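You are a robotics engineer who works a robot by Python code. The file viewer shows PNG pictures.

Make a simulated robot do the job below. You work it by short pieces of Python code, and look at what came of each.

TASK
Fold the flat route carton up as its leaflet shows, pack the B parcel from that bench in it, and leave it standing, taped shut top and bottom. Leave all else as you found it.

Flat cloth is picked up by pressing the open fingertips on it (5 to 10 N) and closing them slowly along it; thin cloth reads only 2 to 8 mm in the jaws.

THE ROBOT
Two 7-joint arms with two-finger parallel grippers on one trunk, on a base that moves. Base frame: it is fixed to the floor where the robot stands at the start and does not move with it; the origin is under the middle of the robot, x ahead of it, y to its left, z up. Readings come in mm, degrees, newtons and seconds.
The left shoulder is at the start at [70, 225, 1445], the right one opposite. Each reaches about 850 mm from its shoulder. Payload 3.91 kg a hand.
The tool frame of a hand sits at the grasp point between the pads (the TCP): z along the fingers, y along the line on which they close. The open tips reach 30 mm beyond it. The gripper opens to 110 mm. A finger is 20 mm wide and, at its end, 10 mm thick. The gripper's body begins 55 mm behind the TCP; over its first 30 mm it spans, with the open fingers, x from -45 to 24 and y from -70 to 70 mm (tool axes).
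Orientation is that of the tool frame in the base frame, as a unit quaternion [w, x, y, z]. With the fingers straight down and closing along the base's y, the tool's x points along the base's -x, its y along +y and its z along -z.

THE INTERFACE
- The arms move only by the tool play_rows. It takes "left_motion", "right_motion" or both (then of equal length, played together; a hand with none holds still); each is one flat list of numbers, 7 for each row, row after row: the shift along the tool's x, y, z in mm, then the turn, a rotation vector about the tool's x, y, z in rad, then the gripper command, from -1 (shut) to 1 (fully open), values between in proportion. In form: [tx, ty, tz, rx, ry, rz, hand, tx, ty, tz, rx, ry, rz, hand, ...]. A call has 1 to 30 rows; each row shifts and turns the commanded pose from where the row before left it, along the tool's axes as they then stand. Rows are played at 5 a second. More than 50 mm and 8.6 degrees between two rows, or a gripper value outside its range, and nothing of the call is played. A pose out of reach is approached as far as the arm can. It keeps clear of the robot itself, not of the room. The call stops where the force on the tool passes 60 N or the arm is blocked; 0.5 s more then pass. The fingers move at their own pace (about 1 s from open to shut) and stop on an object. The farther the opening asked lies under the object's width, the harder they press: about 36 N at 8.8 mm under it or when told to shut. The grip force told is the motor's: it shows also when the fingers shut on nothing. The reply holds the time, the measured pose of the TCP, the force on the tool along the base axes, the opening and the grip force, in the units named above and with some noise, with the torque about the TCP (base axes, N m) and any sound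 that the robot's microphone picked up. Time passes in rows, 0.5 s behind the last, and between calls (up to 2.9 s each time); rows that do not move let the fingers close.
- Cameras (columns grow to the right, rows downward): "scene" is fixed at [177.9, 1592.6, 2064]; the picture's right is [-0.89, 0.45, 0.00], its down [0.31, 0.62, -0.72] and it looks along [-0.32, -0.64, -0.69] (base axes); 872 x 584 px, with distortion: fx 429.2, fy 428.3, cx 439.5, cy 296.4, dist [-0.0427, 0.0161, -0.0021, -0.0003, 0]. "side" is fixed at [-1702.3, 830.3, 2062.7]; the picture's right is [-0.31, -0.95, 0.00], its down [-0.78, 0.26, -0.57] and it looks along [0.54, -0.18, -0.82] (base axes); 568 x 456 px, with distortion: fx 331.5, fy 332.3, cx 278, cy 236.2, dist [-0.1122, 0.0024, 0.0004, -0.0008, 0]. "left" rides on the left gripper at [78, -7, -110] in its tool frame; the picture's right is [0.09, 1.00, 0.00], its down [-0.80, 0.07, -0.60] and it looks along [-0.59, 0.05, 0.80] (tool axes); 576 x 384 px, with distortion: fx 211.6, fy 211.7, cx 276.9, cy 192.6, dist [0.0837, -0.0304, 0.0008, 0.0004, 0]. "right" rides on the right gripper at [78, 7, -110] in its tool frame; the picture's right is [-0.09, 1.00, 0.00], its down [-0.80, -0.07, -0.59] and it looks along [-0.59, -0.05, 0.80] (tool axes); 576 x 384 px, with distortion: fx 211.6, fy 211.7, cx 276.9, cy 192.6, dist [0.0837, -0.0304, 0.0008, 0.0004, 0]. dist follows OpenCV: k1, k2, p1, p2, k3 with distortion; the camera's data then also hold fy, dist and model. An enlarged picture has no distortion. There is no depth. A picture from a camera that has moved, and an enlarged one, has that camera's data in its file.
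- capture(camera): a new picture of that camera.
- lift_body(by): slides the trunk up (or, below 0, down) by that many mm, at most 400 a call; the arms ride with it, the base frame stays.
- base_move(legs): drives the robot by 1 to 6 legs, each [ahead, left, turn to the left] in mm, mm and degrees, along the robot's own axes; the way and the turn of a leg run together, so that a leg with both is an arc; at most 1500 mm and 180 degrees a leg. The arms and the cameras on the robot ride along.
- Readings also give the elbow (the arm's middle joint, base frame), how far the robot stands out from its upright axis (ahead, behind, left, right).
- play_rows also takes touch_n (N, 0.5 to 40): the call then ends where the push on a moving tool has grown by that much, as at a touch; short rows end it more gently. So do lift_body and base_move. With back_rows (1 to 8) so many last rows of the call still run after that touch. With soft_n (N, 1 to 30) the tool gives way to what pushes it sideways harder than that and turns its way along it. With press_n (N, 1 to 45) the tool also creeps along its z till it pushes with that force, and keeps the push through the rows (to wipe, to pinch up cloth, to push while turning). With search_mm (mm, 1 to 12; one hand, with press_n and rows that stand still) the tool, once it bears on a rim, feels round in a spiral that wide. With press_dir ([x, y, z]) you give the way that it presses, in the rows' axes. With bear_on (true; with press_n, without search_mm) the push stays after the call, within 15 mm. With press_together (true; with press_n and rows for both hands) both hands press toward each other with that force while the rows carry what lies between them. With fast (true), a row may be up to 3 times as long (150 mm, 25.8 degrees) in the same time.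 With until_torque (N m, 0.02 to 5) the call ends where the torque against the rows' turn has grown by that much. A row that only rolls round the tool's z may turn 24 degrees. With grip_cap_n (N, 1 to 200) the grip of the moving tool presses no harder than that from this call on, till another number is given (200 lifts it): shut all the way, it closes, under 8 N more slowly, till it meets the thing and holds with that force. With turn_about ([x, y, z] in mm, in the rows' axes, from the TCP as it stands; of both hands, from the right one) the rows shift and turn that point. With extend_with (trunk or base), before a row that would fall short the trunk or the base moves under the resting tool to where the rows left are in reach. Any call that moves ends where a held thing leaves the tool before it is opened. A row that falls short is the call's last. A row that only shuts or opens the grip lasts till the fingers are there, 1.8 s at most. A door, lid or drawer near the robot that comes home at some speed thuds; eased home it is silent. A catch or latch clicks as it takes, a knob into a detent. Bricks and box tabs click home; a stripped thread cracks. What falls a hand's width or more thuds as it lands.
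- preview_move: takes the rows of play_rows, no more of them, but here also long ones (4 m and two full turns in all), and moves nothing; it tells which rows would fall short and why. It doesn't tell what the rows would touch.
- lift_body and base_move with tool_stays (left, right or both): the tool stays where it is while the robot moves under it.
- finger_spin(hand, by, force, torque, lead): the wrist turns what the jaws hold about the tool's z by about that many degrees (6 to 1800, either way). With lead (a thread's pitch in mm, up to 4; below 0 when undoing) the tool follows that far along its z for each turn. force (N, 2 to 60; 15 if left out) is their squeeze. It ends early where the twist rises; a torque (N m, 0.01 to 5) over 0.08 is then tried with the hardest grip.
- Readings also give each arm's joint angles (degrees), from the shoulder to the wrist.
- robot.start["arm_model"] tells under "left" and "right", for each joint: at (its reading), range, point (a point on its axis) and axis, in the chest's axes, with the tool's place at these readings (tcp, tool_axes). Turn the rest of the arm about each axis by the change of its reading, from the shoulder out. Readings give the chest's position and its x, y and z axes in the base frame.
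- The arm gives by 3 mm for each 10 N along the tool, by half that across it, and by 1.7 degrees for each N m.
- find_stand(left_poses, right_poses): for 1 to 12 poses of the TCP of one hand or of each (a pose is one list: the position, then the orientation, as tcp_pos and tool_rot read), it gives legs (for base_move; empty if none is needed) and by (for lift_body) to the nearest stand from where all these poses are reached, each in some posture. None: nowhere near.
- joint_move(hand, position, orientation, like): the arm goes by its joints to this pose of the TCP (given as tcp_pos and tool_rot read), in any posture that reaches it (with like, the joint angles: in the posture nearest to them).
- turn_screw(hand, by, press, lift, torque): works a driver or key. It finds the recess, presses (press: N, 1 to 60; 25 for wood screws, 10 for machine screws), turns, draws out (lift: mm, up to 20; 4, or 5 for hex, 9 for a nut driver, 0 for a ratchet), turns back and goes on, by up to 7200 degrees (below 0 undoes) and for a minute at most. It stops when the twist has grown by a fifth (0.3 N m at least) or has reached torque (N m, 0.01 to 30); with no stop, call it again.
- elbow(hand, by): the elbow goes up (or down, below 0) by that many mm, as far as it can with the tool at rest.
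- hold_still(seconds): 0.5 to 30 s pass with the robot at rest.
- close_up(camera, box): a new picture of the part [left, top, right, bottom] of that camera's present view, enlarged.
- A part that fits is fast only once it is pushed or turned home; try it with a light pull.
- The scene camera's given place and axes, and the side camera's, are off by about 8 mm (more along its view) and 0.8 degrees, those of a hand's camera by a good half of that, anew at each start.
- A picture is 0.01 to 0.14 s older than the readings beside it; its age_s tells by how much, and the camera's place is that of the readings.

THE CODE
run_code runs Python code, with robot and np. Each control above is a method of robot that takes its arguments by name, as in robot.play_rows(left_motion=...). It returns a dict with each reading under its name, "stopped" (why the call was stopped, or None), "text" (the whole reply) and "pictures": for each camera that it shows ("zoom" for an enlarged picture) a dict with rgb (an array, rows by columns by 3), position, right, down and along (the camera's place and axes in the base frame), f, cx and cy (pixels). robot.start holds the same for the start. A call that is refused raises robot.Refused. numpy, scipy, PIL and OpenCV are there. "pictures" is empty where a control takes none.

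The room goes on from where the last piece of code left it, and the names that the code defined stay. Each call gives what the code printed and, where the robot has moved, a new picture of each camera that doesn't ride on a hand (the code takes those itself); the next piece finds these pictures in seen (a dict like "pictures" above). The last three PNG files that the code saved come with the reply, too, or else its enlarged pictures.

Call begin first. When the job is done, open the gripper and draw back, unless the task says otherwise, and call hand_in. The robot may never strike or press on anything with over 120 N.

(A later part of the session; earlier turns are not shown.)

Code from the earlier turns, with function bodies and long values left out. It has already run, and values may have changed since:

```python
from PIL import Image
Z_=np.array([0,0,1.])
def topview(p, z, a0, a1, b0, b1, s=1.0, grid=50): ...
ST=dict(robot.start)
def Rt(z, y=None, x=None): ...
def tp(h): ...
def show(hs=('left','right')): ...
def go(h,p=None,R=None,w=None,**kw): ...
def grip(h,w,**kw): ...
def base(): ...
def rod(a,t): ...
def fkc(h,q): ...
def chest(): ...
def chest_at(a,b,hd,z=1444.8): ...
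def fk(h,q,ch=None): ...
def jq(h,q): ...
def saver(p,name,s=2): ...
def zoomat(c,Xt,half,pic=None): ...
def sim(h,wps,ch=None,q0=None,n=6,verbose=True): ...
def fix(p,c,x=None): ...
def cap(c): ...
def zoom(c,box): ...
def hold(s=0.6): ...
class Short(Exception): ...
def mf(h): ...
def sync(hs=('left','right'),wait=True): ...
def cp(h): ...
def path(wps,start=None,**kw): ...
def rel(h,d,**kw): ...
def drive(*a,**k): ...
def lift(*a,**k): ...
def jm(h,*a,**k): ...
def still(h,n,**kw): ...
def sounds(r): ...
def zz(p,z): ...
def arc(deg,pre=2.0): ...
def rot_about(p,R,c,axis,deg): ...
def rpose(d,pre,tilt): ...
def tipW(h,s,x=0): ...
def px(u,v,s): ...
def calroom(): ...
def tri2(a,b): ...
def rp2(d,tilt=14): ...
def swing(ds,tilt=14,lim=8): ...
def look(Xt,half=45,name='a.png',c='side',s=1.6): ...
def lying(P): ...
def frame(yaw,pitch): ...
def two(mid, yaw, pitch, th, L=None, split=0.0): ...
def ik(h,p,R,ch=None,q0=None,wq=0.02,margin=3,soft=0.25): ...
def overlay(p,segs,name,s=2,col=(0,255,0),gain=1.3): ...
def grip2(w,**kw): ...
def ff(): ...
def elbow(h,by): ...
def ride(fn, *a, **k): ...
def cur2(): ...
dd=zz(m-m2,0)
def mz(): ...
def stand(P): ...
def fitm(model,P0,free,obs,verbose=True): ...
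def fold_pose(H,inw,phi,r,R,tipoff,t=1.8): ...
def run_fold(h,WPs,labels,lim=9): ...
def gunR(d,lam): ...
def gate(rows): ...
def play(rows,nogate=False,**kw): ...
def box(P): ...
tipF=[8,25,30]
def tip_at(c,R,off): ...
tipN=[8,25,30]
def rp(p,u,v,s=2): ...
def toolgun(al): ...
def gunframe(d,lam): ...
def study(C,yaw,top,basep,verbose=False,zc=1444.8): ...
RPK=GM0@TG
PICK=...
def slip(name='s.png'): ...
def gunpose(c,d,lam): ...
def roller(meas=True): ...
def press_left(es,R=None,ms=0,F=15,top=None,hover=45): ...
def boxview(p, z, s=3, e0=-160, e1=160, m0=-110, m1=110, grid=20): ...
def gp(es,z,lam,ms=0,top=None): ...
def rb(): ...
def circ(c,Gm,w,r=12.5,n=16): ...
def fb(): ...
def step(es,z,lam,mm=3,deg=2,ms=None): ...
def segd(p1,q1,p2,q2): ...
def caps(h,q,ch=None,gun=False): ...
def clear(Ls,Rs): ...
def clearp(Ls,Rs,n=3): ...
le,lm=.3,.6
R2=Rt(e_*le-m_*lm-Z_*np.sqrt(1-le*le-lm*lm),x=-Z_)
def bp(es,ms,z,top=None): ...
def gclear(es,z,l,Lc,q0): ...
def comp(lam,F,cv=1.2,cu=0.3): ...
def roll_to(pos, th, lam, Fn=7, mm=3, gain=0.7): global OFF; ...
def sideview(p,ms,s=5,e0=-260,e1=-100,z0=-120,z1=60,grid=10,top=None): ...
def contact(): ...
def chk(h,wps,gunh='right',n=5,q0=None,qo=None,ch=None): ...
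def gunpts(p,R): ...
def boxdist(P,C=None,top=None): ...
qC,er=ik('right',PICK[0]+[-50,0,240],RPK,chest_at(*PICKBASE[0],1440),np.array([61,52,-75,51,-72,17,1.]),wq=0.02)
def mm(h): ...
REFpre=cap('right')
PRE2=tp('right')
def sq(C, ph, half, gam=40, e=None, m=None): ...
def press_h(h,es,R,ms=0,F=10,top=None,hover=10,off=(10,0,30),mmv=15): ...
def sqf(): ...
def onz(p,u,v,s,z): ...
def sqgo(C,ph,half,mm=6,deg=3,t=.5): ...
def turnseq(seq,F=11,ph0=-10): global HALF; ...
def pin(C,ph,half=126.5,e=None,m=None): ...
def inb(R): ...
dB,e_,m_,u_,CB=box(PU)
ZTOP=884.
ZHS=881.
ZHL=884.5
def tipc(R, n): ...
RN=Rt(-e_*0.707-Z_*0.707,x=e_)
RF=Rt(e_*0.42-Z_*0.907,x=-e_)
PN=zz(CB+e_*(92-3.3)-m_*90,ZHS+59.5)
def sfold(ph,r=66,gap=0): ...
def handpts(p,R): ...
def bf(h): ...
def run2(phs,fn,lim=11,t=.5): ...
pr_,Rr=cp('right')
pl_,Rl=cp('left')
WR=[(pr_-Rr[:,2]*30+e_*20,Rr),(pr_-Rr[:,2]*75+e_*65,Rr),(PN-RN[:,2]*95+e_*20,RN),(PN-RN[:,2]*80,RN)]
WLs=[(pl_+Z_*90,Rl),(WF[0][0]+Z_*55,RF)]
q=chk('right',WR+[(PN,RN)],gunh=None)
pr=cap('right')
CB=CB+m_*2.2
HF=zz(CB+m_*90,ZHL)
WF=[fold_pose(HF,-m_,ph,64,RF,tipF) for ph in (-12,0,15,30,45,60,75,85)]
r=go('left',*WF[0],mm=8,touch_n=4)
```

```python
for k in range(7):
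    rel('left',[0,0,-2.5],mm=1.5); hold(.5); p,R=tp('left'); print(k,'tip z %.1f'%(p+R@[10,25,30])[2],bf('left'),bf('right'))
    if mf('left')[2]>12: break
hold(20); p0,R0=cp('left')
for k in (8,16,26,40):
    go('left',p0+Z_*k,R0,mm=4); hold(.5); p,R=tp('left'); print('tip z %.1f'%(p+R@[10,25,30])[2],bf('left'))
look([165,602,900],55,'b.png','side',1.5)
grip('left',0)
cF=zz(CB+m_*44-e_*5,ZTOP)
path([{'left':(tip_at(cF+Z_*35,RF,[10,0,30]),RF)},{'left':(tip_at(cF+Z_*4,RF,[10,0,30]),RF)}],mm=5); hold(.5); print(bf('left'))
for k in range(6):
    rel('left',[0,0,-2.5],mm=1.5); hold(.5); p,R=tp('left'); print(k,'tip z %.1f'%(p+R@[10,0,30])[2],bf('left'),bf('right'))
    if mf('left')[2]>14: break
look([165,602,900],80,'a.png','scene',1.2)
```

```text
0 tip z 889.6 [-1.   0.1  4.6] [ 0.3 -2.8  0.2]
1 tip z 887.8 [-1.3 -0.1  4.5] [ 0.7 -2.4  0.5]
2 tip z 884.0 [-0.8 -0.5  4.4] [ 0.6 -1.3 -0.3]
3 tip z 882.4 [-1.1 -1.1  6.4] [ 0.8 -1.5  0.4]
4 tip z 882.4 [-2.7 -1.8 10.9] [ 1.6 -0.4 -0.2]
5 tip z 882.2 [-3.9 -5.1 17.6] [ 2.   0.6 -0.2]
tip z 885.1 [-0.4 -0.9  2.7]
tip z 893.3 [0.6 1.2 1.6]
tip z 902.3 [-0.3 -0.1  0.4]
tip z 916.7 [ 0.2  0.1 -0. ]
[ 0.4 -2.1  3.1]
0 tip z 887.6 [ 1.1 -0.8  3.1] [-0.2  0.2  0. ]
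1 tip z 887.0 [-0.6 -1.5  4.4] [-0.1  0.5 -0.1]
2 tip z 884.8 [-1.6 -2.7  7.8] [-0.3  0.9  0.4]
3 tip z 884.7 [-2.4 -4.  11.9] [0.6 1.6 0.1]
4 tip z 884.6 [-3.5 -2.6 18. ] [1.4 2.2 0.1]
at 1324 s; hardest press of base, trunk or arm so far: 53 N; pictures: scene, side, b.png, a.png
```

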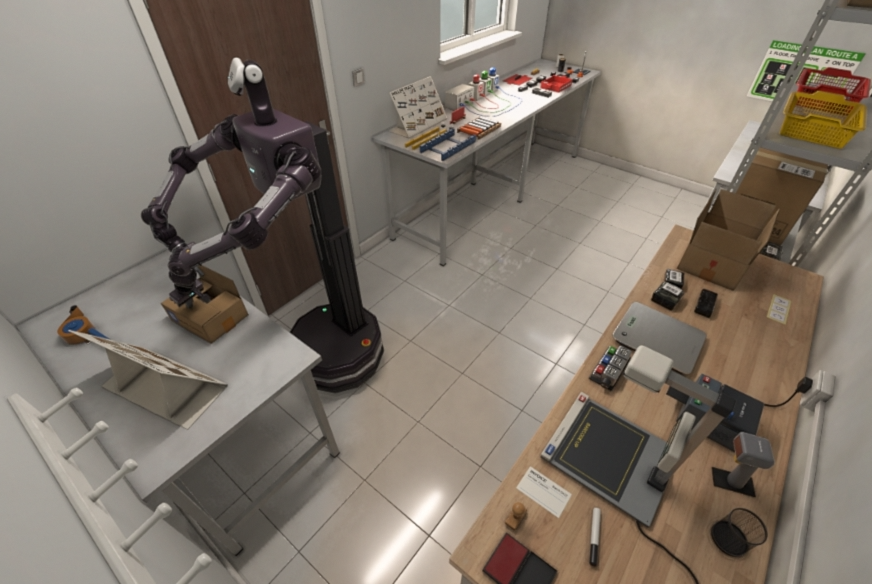

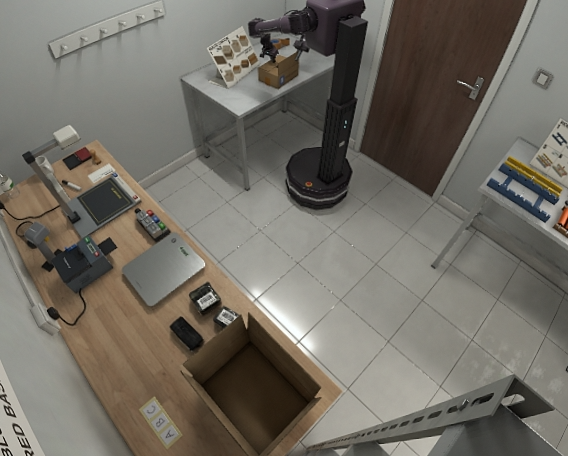

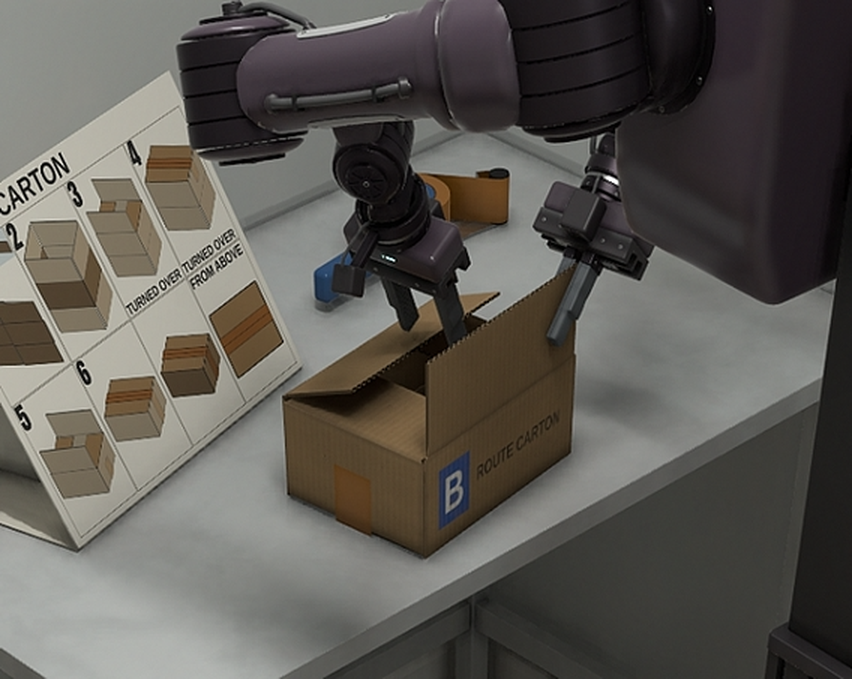

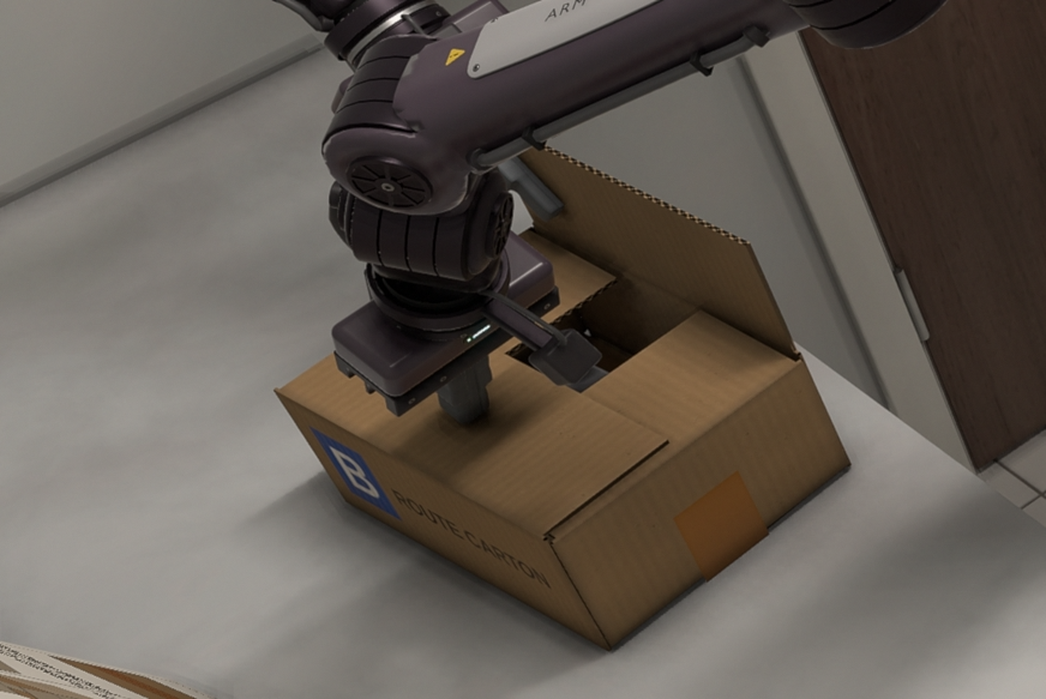

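```python
grip('right',50)
HNr=zz(CB-m_*92.5+e_*67,ZTOP-1.5)
WN=[fold_pose(HNr,m_,ph,62,RN,tipN) for ph in (-8,0,15,30,45,60,75,86)]
ok=run_fold('right',WN,(-8,0,15,30,45,60,75,86),lim=13)
if ok:
    for k in range(6):
        rel('right',[0,0,-2.5],mm=1.5); hold(.5); p,R=tp('right'); print(k,'tip z %.1f'%(p+R@[10,25,30])[2],bf('right'),bf('left'))
        if mf('right')[2]>10: break
look([165,602,900],80,'a.png','scene',1.2); look([165,602,900],55,'b.png','side',1.5); show()
```

```text
-8 F [0.1 0.2 0.1] other [-2.5  2.1 17.4] j2 47 j6 22
0 F [ 0.2 -0.3 -0.1] other [-2.8  1.9 16.8] j2 46 j6 23
15 F [-4.5 -1.7  3.2] other [-1.6  2.  16. ] j2 42 j6 24
30 F [-5.9 -1.4  3.8] other [-1.1  1.6 15.8] j2 39 j6 26
45 F [-5.5 -1.1  3.5] other [-1.   1.8 15.7] j2 36 j6 27
60 F [-3.6 -0.3  4.7] other [-1.3  1.6 16. ] j2 32 j6 29
75 F [-1.3  0.1  5.1] other [-1.6  1.3 15.8] j2 29 j6 31
86 F [-0.7  0.   4.8] other [-1.7  1.2 15.8] j2 27 j6 32
0 tip z 886.3 [-0.  -0.8  4.4] [-1.5 -1.5 16.3]
1 tip z 885.2 [0.3 1.3 5.9] [-1.6 -1.6 16.3]
2 tip z 884.6 [ 0.3 -0.4 10.3] [-1.2 -0.9 15.5]
left p [210.2 616.3 915.9] x [-0.14, 0.89, -0.43] y [0.99, 0.15, 0.0] z [0.07, -0.42, -0.91] F [-1.1  1.  16.7] M [-0.04, -0.01, -0.03] w 0.0 gf 27.8 J [71, 16, -102, 62, -45, 5, 58] el [  11.  922. 1274.]
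right p [176.3 518.7 912.7] x [0.11, -0.69, -0.72] y [-0.99, -0.15, -0.0] z [-0.11, 0.71, -0.7] F [-0.6 -0.1 10.5] M [0.14, 0.12, -0.03] w 49.7 gf 0.0 J [62, 26, -87, 47, -60, 34, 7] el [ -57.  299. 1241.]
at 1342 s; hardest press of base, trunk or arm so far: 53 N; pictures: scene, side, a.png, b.png
```

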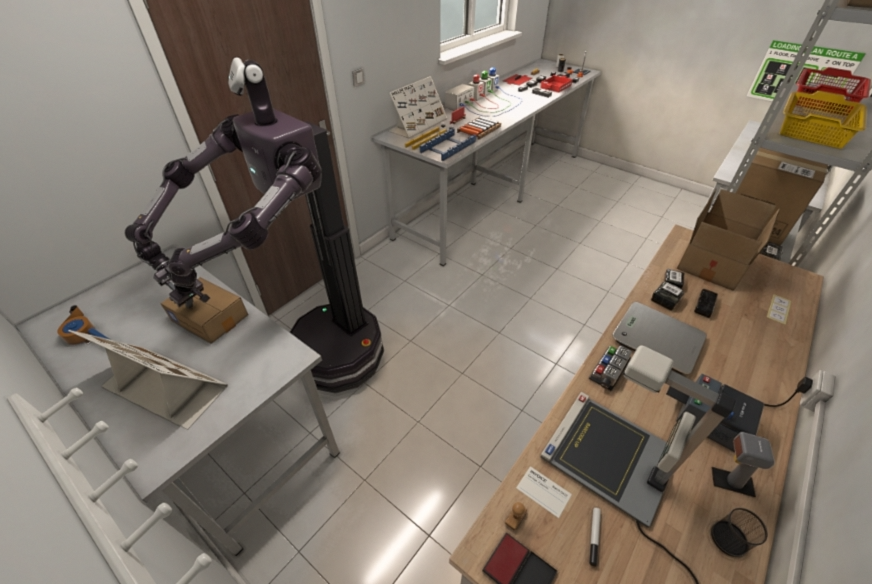

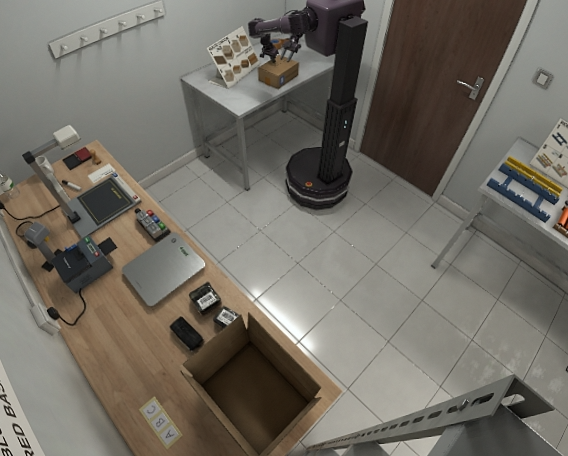

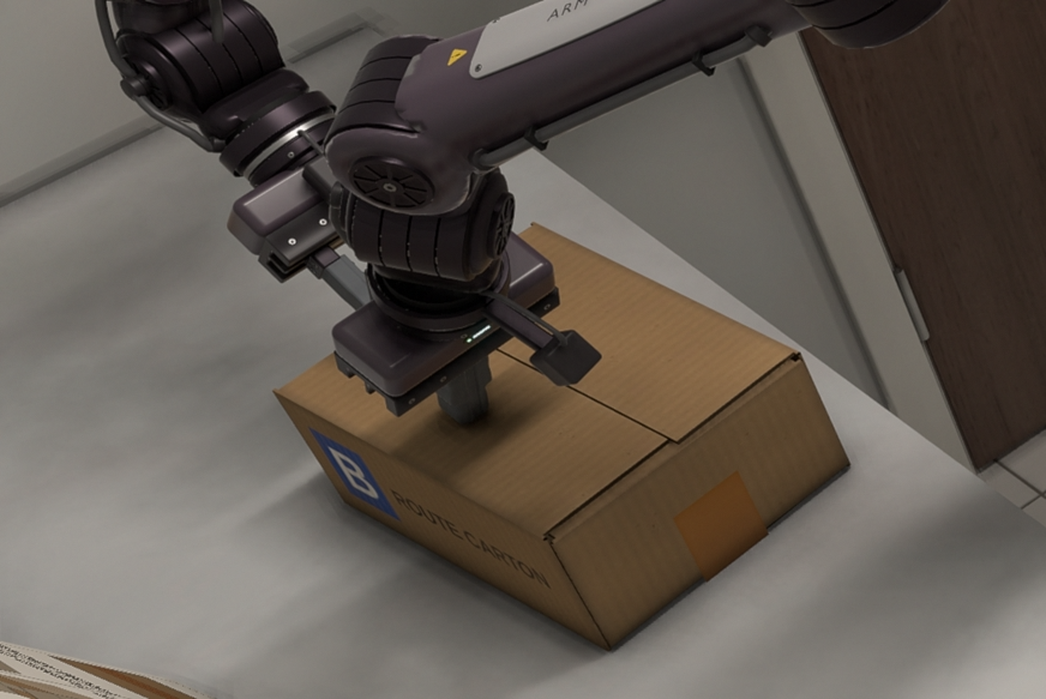

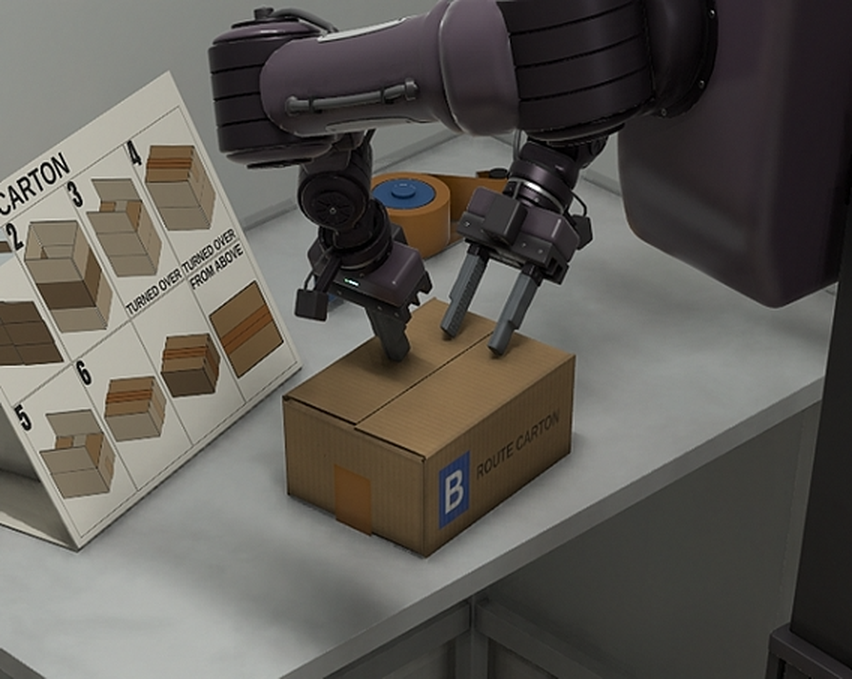

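```python
for i in range(3): hold(30)
print(bf('right'),bf('left'))
for k in (4,3,4,6,8,25):
    path([{h:(cp(h)[0]+Z_*k,cp(h)[1]) for h in('left','right')}],mm=4); hold(.5); p,R=tp('right'); pl_,Rl=tp('left'); print('tipR %.1f tipL %.1f'%((p+R@[10,25,30])[2],(pl_+Rl@[10,0,30])[2]),bf('right'),bf('left'))
lift(1440-chest()[0][2]); show()
zc_=look([165,602,870],70,'a.png','scene',1.2); zs_=look([165,602,870],50,'b.png','side',1.5)
```

```text
[ 0.1 -0.  10.2] [-0.9 -0.8 15.5]
tipR 885.0 tipL 885.4 [-0.5 -0.6  2.6] [-0.6 -1.3  9.7]
tipR 886.2 tipL 884.7 [-0.4 -0.4  2.1] [1.  0.5 3.3]
tipR 890.4 tipL 887.3 [ 0.7 -0.   1.5] [0.1 1.7 2. ]
tipR 895.6 tipL 893.9 [-0.  -0.4  1.9] [0.2 0.2 0.4]
tipR 902.9 tipL 899.6 [0.  0.  1.3] [ 0.4 -0.3  0.2]
tipR 926.8 tipL 925.6 [-0.1  0.1  0.1] [-0.2 -0.2  0.1]
chest z 1439.6
left p [ 210.6  615.2 1027.7] x [-0.14, 0.9, -0.42] y [0.99, 0.15, -0.0] z [0.06, -0.41, -0.91] F [-0.2 -0.8  0.1] M [-0.01, 0.0, 0.0] w 0.0 gf 28.1 J [76, 19, -101, 69, -49, 4, 62] el [  18.  936. 1367.]
right p [ 173.8  516.8 1024.9] x [0.1, -0.7, -0.71] y [-0.99, -0.15, 0.0] z [-0.1, 0.7, -0.7] F [ 0.3  0.6 -0.3] M [-0.03, 0.0, -0.01] w 50.1 gf 0.2 J [63, 33, -83, 61, -62, 29, 13] el [ -71.  262. 1323.]
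at 1442 s; hardest press of base, trunk or arm so far: 53 N; pictures: scene, side, a.png, b.png
```

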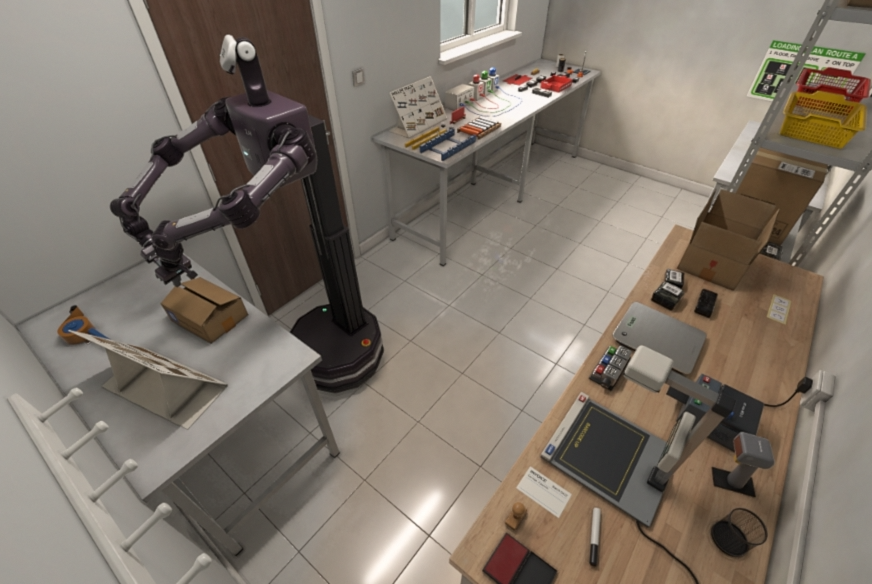

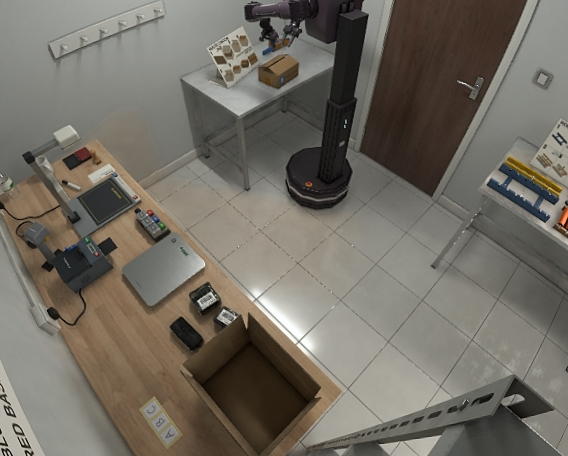

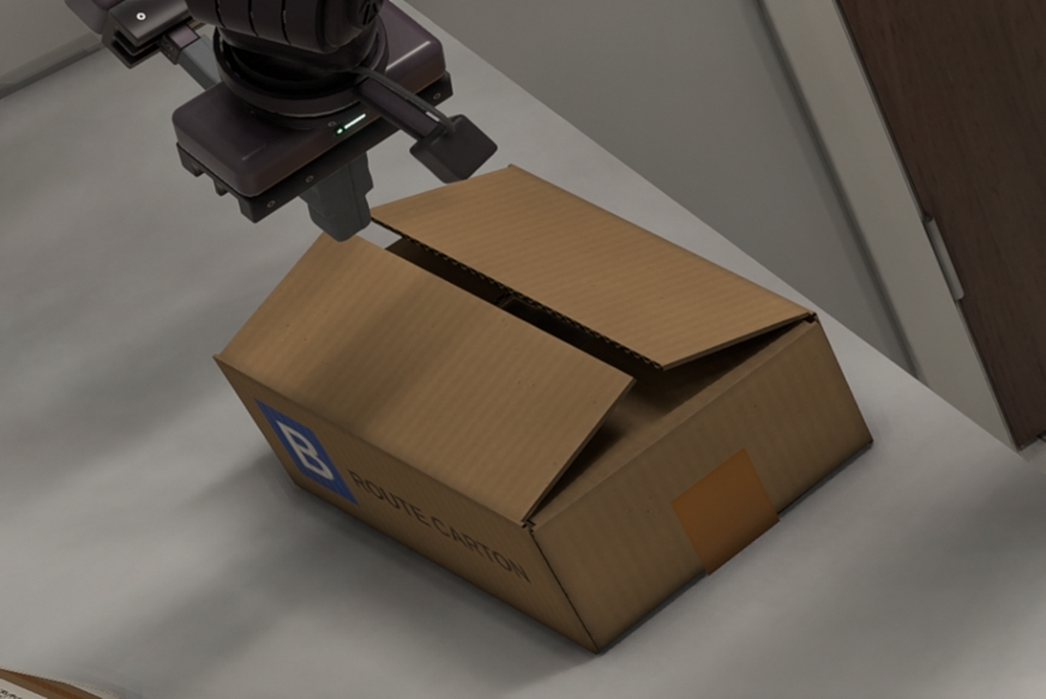

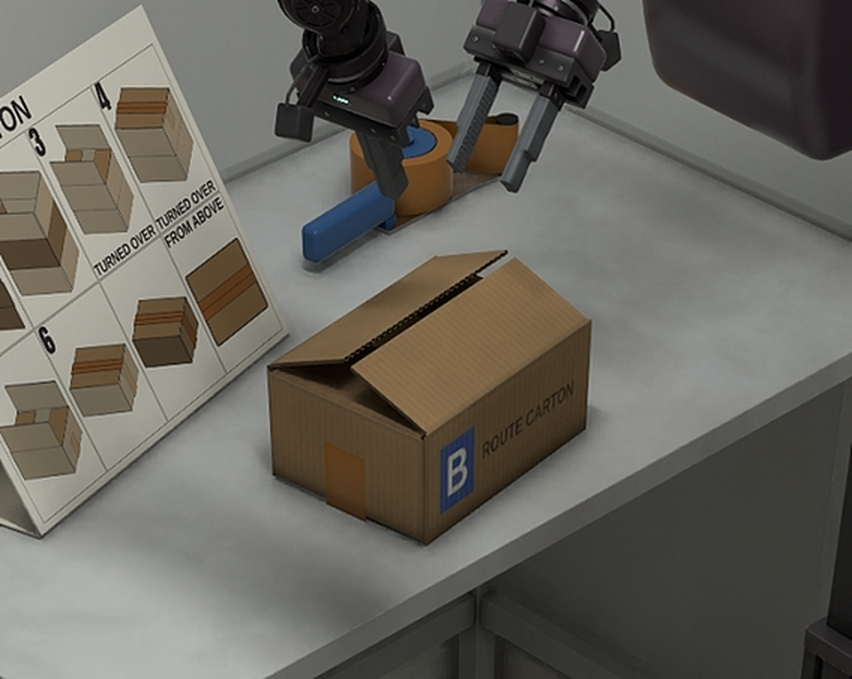

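```python
R1=Rt(e_*np.sin(np.radians(35))-Z_*np.cos(np.radians(35)),x=-e_)
Rpark=rod(Z_,np.radians(-10))@R1
W_=[(np.array([170,760,1070.]),R1),(np.array([70,860,1110.]),Rpark)]
chk('left',W_,gunh=None); path([{'left':(*w,64)} for w in W_],mm=20,deg=5); hold(.5)
a,b,hd=base(); drive(a,b,15); show()
pC,RC_,_=fk('right',qC); print(pC); chk('right',[(pC,RC_)],gunh=None)
go('right',pC,RC_,w=46,mm=20,deg=5); hold(.5); show()
```

```text
left [ 170.  760. 1070.] q [76, 52, -98, 94, -43, 11, 53] err 0.0 el [ -58. 1086. 1387.] clear (68, 'fing', 'fing')
left [  70.  860. 1110.] q [80, 77, -100, 112, -52, 19, 38] err 0.0 el [-161. 1156. 1421.] clear (200, 'fing', 'fing')
base [-348.1  653.4   15.4]
left p [ -20.5  987.  1108.3] x [-0.24, 0.78, -0.57] y [0.95, 0.3, 0.01] z [0.18, -0.55, -0.82] F [0.5 0.1 0.8] M [0.0, 0.03, 0.0] w 63.9 gf 0.1 J [77, 77, -97, 112, -52, 18, 37] el [-340. 1188. 1422.]
right p [ 188.6  696.8 1024.4] x [0.32, -0.63, -0.71] y [-0.89, -0.46, 0.0] z [-0.33, 0.63, -0.71] F [ 0.3 -0.5 -0.2] M [-0.02, -0.0, -0.01] w 50.1 gf 0.1 J [63, 32, -83, 60, -62, 29, 13] el [  44.  378. 1325.]
[ 239.1  421.8 1054.3]
right [ 239.  422. 1054.] q [68, 61, -84, 67, -69, 20, 11] err 0.0 el [ -10.  253. 1384.] clear (334, 'upper', 'upper')
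left p [ -20.7  985.4 1110.4] x [-0.24, 0.78, -0.57] y [0.95, 0.3, 0.0] z [0.17, -0.55, -0.82] F [-0.8 -0.2  0.3] M [-0.01, -0.02, 0.03] w 63.9 gf 0.1 J [77, 77, -97, 112, -52, 18, 37] el [-338. 1190. 1420.]
right p [ 239.6  419.3 1053.6] x [0.16, -0.89, -0.43] y [-0.98, -0.18, 0.0] z [-0.08, 0.42, -0.9] F [-0.5  0.3  0.2] M [-0.0, 0.02, 0.01] w 45.7 gf 0.1 J [66, 62, -81, 68, -70, 19, 10] el [ -13.  248. 1381.]
at 1453 s; hardest press of base, trunk or arm so far: 53 N; pictures: scene, side
```

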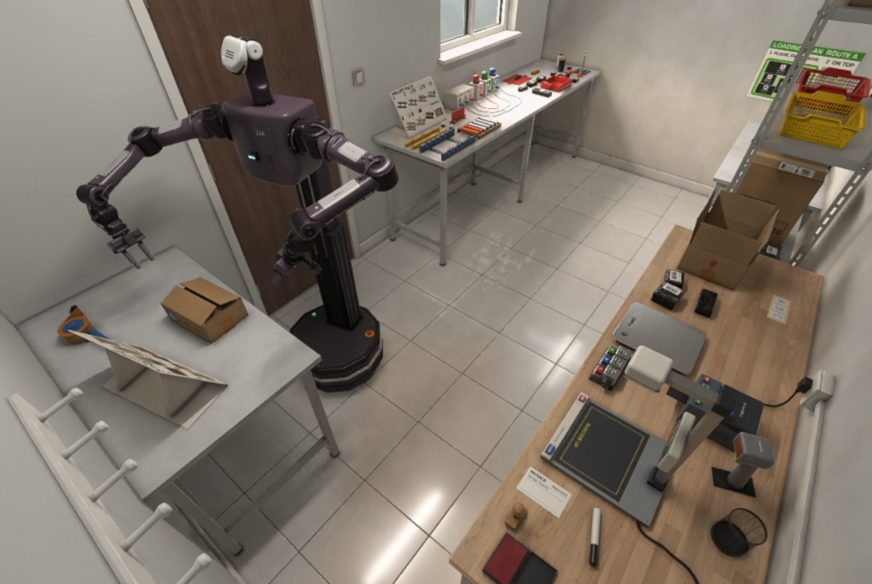

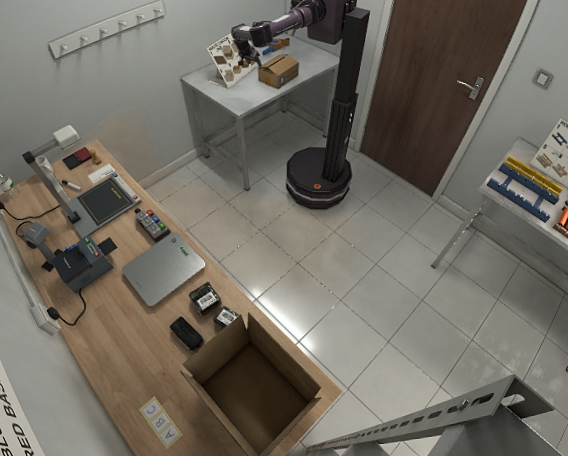

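```python
drive(-130,608,15.2); lift(1303-chest()[0][2])
go('right',PICK[0]-RPK[:,2]*70,RPK,mm=12,deg=3); hold(.6); show(); print('before',PRE2[0])
pr=cap('right')
im=np.hstack([topview(REFpre,823,440,620,240,500,3,grid=10),topview(pr,823,440,620,240,500,3,grid=10)]); Image.fromarray(im).save('a.png')
```

```text
base [-132.5  603.7   15.3]
chest z 1305.4
left p [198.5 936.3 970.5] x [-0.24, 0.78, -0.57] y [0.96, 0.3, 0.0] z [0.17, -0.55, -0.82] F [-0.5 -0.1  0.3] M [0.0, 0.01, 0.06] w 63.9 gf 0.2 J [77, 77, -96, 112, -52, 18, 37] el [-121. 1141. 1284.]
right p [512.5 338.2 874.9] x [0.15, -0.89, -0.42] y [-0.99, -0.17, 0.0] z [-0.07, 0.41, -0.91] F [ 0.5 -0.6  0.3] M [0.01, 0.02, 0.01] w 45.7 gf 0.1 J [71, 41, -97, 27, -71, 35, -7] el [ 259.  291. 1224.]
before [511.5 336.1 876.5]
at 1463 s; hardest press of base, trunk or arm so far: 53 N; pictures: scene, side, a.png
```

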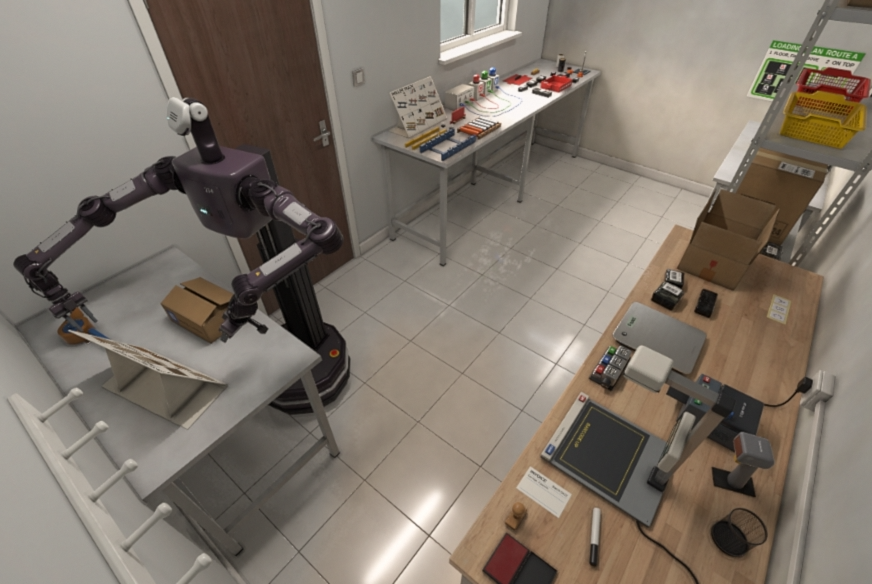

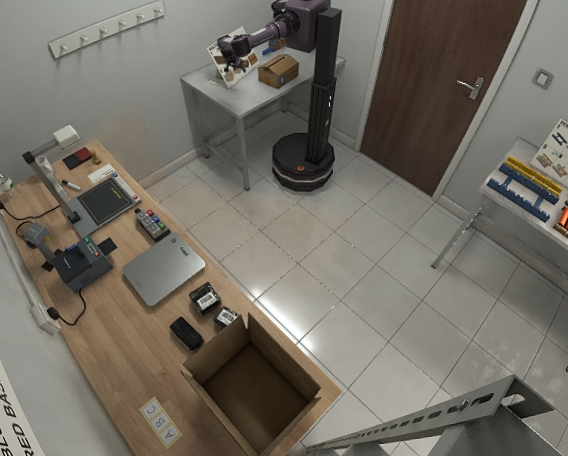

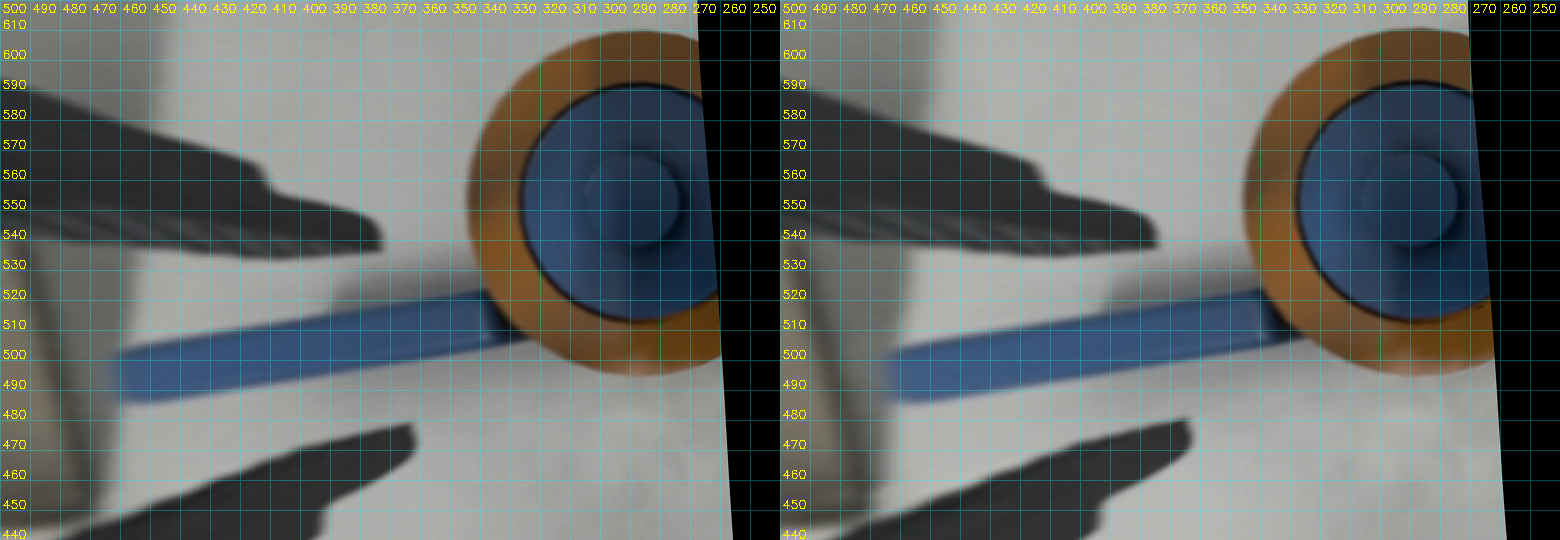

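```python
lift(-6); go('right',PICK[0]-RPK[:,2]*40,RPK,mm=8)
r=go('right',PICK[0]+[0,-0.5,0.3],RPK,mm=6,touch_n=4); hold(.5); show('right')
assert not r['stopped']
grip('right',0,grip_cap_n=200); hold(.6); show('right'); print(mf('right')); slip('a.png')
lift(20); print(mf('right'),np.round(mm('right'),2).tolist())
lift(1440-chest()[0][2]); show('right'); slip('b.png')
```

```text
chest z 1298.5
right p [509.  367.8 811.9] x [0.15, -0.89, -0.43] y [-0.99, -0.16, -0.0] z [-0.07, 0.42, -0.9] F [0.  0.3 0.2] M [-0.02, -0.0, 0.0] w 45.7 gf 0.0 J [65, 32, -103, 18, -61, 42, -2] el [ 261.  333. 1184.]
right p [509.8 366.8 812.1] x [0.15, -0.89, -0.43] y [-0.99, -0.16, 0.0] z [-0.07, 0.42, -0.9] F [-0.1 -0.9 -0.1] M [0.08, -0.0, -0.07] w 22.0 gf 36.2 J [66, 32, -104, 18, -61, 43, -1] el [ 262.  333. 1184.]
[-0.3 -0.1 -0.3]
chest z 1317.8
[-0.3  0.2 -4.1] [0.27, 0.12, -0.03]
chest z 1437.4
right p [508.1 368.  954.3] x [0.15, -0.89, -0.43] y [-0.99, -0.16, -0.0] z [-0.07, 0.42, -0.9] F [ 0.1  0.5 -4.5] M [0.35, 0.15, 0.02] w 22.0 gf 36.2 J [65, 33, -98, 19, -64, 38, -4] el [ 263.  327. 1326.]
at 1474 s; hardest press of base, trunk or arm so far: 53 N; pictures: scene, side, a.png, b.png
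```

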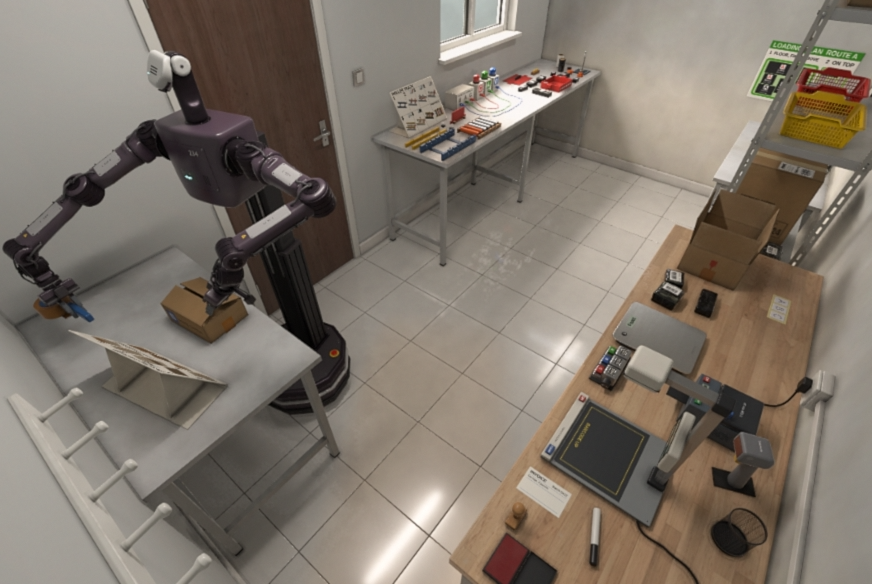

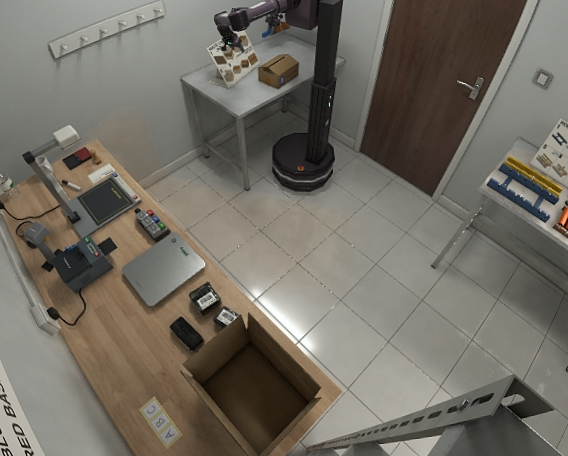

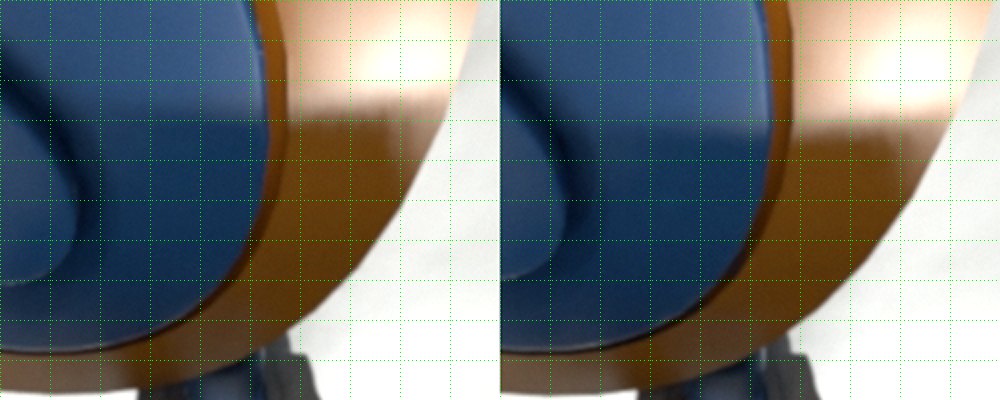

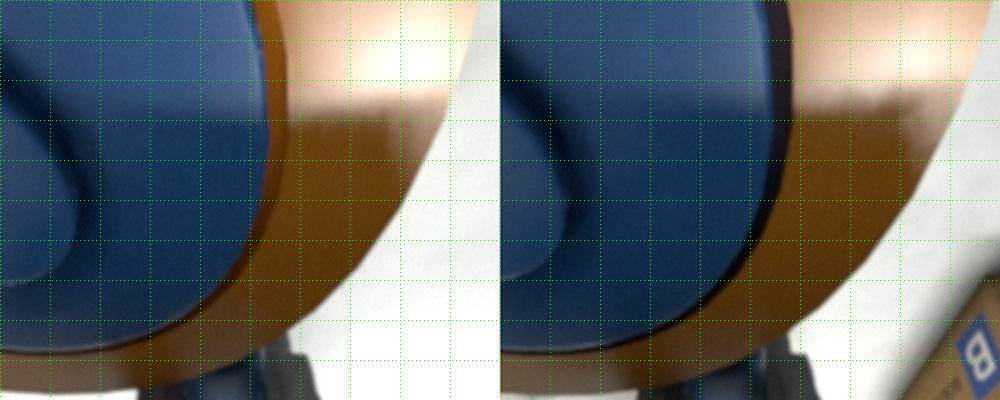

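```python
go('right',PICK[0]+[-50,0,240],RPK,mm=15); hold(.5)
drive(-420,630,15); drive(-720,830,15); show()
qW=np.array([-17,29,-7,96,-7,46,14.])
qa=np.array(ST['right_joint angles'],float); Lc=caps('left',np.array(ST['left_joint angles'],float))
for t in np.linspace(0,1,9):
    q=qa+(qW-qa)*t; p,R,pts=fk('right',q); P=gunpts(p,R); print(round(t,2),p.round(),'el',pts[3].round(),'box %.0f'%boxdist(P,top=925),'zmin %.0f amax %.0f'%(P[:,2].min(),P[:,0].max()),clearp(caps('right',q,gun=True),Lc,1))
```

```text
base [-421.8  632.3   14.4]
base [-712.2  832.5   16.2]
left p [-383.  1165.6 1106.3] x [-0.25, 0.78, -0.57] y [0.95, 0.31, 0.0] z [0.18, -0.55, -0.82] F [ 0.4  0.3 -0.4] M [-0.02, 0.01, 0.03] w 63.9 gf 0.0 J [76, 77, -96, 112, -52, 18, 37] el [-704. 1369. 1418.]
right p [-119.   602.9 1054.4] x [0.16, -0.89, -0.42] y [-0.98, -0.18, -0.0] z [-0.07, 0.42, -0.91] F [ 0.1  0.  -4.5] M [0.32, 0.15, 0.01] w 22.0 gf 36.0 J [64, 63, -79, 69, -70, 18, 11] el [-372.  429. 1378.]
0.0 [-122.  603. 1056.] el [-373.  427. 1378.] box 145 zmin 1022 amax -24 [(334, 'upper', 'upper')]
0.12 [-132.  689. 1041.] el [-374.  439. 1346.] box 120 zmin 964 amax -29 [(334, 'upper', 'upper')]
0.25 [-150.  766. 1041.] el [-383.  449. 1312.] box 117 zmin 921 amax -44 [(331, 'handle', 'fing')]
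0.38 [-168.  826. 1054.] el [-400.  458. 1279.] box 153 zmin 896 amax -62 [(280, 'handle', 'fing')]
0.5 [-180.  864. 1076.] el [-426.  466. 1247.] box 193 zmin 890 amax -75 [(260, 'handle', 'fing')]
0.62 [-184.  877. 1102.] el [-460.  471. 1221.] box 215 zmin 898 amax -81 [(270, 'handle', 'fing')]
0.75 [-181.  862. 1125.] el [-501.  476. 1200.] box 220 zmin 913 amax -80 [(305, 'fing', 'fing')]
0.88 [-177.  823. 1140.] el [-547.  479. 1188.] box 207 zmin 927 amax -78 [(334, 'upper', 'upper')]
1.0 [-178.  762. 1148.] el [-597.  482. 1184.] box 194 zmin 937 amax -84 [(334, 'upper', 'upper')]
at 1484 s; hardest press of base, trunk or arm so far: 53 N; pictures: scene, side
```

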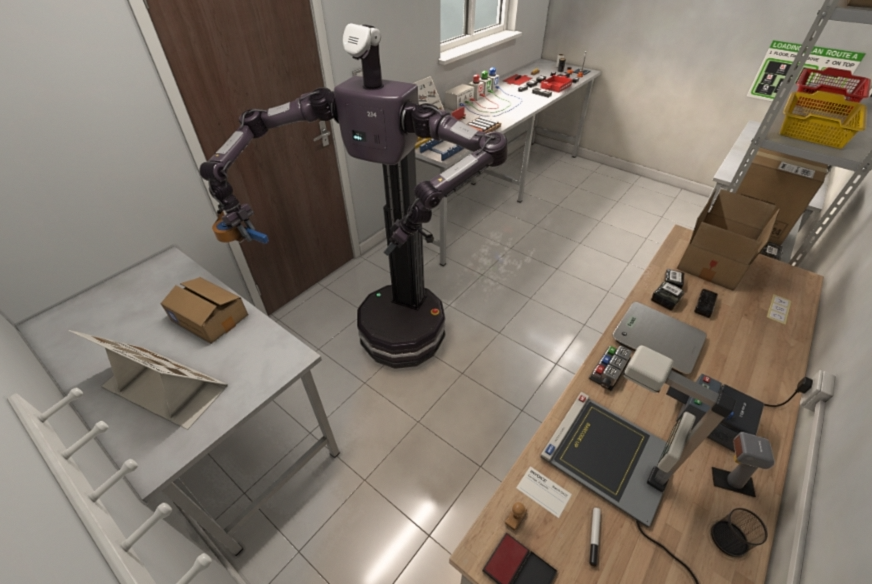

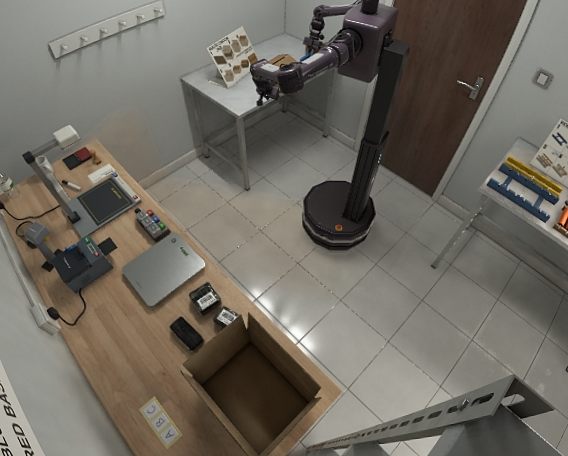

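```python
jq('right',qW); a,b,hd=base(); drive(a,b,-22); show()
ZTOP=884.5; TB=(-257,823,-22); chT=chest_at(*TB,1350)
a,b,hd=base(); dd=np.array([a-TB[0],b-TB[1],90])
p,R=gp(215,25,-20); chk('right',[(p+dd,R)])
le,lm=.3,.6; R2=Rt(e_*le-m_*lm-Z_*np.sqrt(1-le*le-lm*lm),x=-Z_)
q=np.array([-10,20,0,95,-10,40,40.])
for k in ((215,25,-20),(155,-45,-25),(136,-45,-25),(136,-5,-25),(100,6,-12),(-43,6,-11),(-56,6,45),(-130,0,57),(-130,-45,57),(-130,-45,36),(-200,-40,45)):
    q,er=ik('right',*gp(*k),chT,q,wq=0.03); print(k,q.round().astype(int).tolist(),'%.1f'%er,'el',fk('right',q,chT)[2][3].round())
q=np.array([50,45,-70,95,-45,-15,55.])
for es,ms,R in ((25,0,R1),(-98,0,R1),(-42,70,R2)):
    q,er=ik('left',tip_at(bp(es,ms,0),R,[10,0,30]),R,chT,q,wq=0.03); print(es,q.round().astype(int).tolist(),'%.1f'%er,'el',fk('left',q,chT)[2][3].round())
```

```text
Traceback (most recent call last):
  File "code183", line 2, in <module>
    jq('right',qW); a,b,hd=base(); drive(a,b,-22); show()
    ~~^^^^^^^^^^^^
  File "code7", line 9, in jq
    p,R,_=fk(h,q); return jm(h,p,R,q)
                          ~~^^^^^^^^^
  File "code22", line 37, in jm
    def jm(h,*a,**k): r=_jm(h,*a,**k); sync(h); return r
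                        ~~~^^^^^^^^^^
  File "code7", line 5, in jm
    r=upd(robot.joint_move(**a)); sounds(r)
          ~~~~~~~~~~~~~~~~^^^^^
Refused: it found no way there; nothing moved
at 1484 s; hardest press of base, trunk or arm so far: 53 N; pictures: scene, side
```

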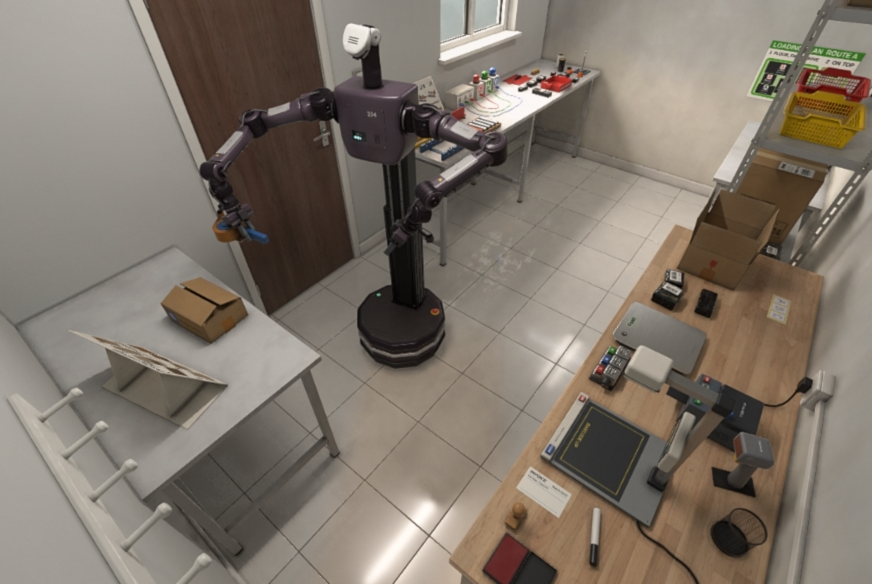

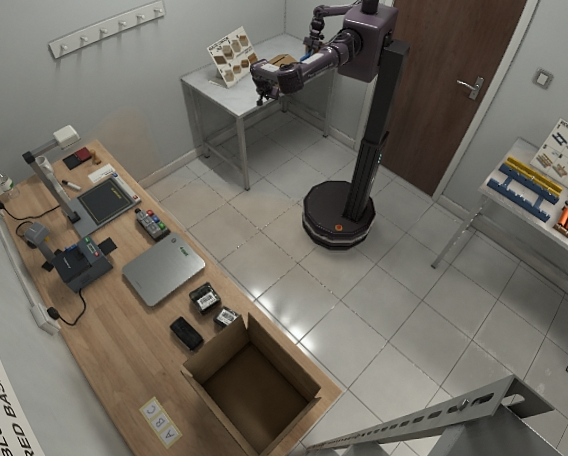

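```python
for t in (0.33,0.66,1.0):
    jq('right',qa+(qW-qa)*t); print(ST['right_joint angles'],tp('right')[0])
a,b,hd=base(); drive(a,b,-22); show()
ZTOP=884.5; TB=(-257,823,-22); chT=chest_at(*TB,1350)
a,b,hd=base(); dd=np.array([a-TB[0],b-TB[1],90])
p,R=gp(215,25,-20); chk('right',[(p+dd,R)])
le,lm=.3,.6; R2=Rt(e_*le-m_*lm-Z_*np.sqrt(1-le*le-lm*lm),x=-Z_)
q=np.array([-10,20,0,95,-10,40,40.])
for k in ((215,25,-20),(155,-45,-25),(136,-45,-25),(136,-5,-25),(100,6,-12),(-43,6,-11),(-56,6,45),(-130,0,57),(-130,-45,57),(-130,-45,36),(-200,-40,45)):
    q,er=ik('right',*gp(*k),chT,q,wq=0.03); print(k,q.round().astype(int).tolist(),'%.1f'%er,'el',fk('right',q,chT)[2][3].round())
q=np.array([50,45,-70,95,-45,-15,55.])
for es,ms,R in ((25,0,R1),(-98,0,R1),(-42,70,R2)):
    q,er=ik('left',tip_at(bp(es,ms,0),R,[10,0,30]),R,chT,q,wq=0.03); print(es,q.round().astype(int).tolist(),'%.1f'%er,'el',fk('left',q,chT)[2][3].round())
```

```text
[37.0, 52.4, -54.8, 79.6, -48.7, 26.8, 12.6] [-162.5  806.6 1047.6]
[9.9, 40.7, -30.9, 87.9, -28.4, 35.9, 12.7] [-184.3  876.5 1109. ]
[-17.9, 29.1, -6.8, 96.8, -6.9, 45.8, 13.6] [-181.2  762.5 1147.5]
base [-707.8  827.8  -22.2]
left p [-245.8  894.4 1107.8] x [0.28, 0.77, -0.57] y [0.94, -0.35, 0.0] z [-0.19, -0.54, -0.82] F [ 0.5 -0.7 -0.7] M [-0.02, -0.0, 0.01] w 63.9 gf 0.0 J [76, 77, -96, 112, -52, 18, 37] el [-374. 1249. 1417.]
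right p [-336.7  450.9 1148. ] x [0.44, -0.1, -0.89] y [-0.14, 0.97, -0.18] z [0.89, 0.2, 0.41] F [ 0.6  0.1 -4.1] M [0.15, 0.05, 0.0] w 22.0 gf 36.2 J [-18, 29, -7, 97, -7, 46, 14] el [-841.  490. 1189.]
right [-241.  300. 1174.] q [7, 23, 2, 73, -17, 40, 43] err 0.0 el [-724.  467. 1172.] clear (334, 'upper', 'upper')
(215, 25, -20) [6, 24, 0, 75, -14, 39, 45] 0.0 el [-278.  456. 1081.]
(155, -45, -25) [4, 18, -3, 68, -12, 46, 43] 0.0 el [-274.  488. 1067.]
(136, -45, -25) [1, 17, -3, 71, -11, 45, 42] 0.0 el [-283.  498. 1064.]
(136, -5, -25) [-1, 18, -1, 80, -11, 38, 44] 0.0 el [-296.  499. 1064.]
(100, 6, -12) [-8, 19, -7, 93, -7, 35, 31] 0.0 el [-327.  509. 1065.]
(-43, 6, -11) [-18, 11, -20, 103, -1, 32, 16] 0.0 el [-361.  567. 1063.]
(-56, 6, 45) [-10, 18, -48, 102, 3, 25, -43] 0.0 el [-339.  530. 1063.]
(-130, 0, 57) [-9, 9, -60, 92, 8, 23, -61] 0.0 el [-319.  573. 1053.]
(-130, -45, 57) [-8, 7, -59, 83, 8, 31, -60] 0.0 el [-309.  582. 1052.]
(-130, -45, 36) [-12, 9, -50, 91, 4, 34, -42] 0.0 el [-334.  580. 1056.]
(-200, -40, 45) [-9, 2, -64, 82, 14, 32, -51] 0.0 el [-305.  609. 1052.]
25 [46, 24, -75, 88, -41, -29, 62] 0.0 el [ 125. 1027. 1159.]
-98 [40, 47, -75, 108, -36, -26, 60] 0.0 el [ 104. 1144. 1186.]
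-42 [79, 12, -125, 50, -38, 55, 23] 0.1 el [ 179.  938. 1283.]
at 1494 s; hardest press of base, trunk or arm so far: 53 N; pictures: scene, side
```

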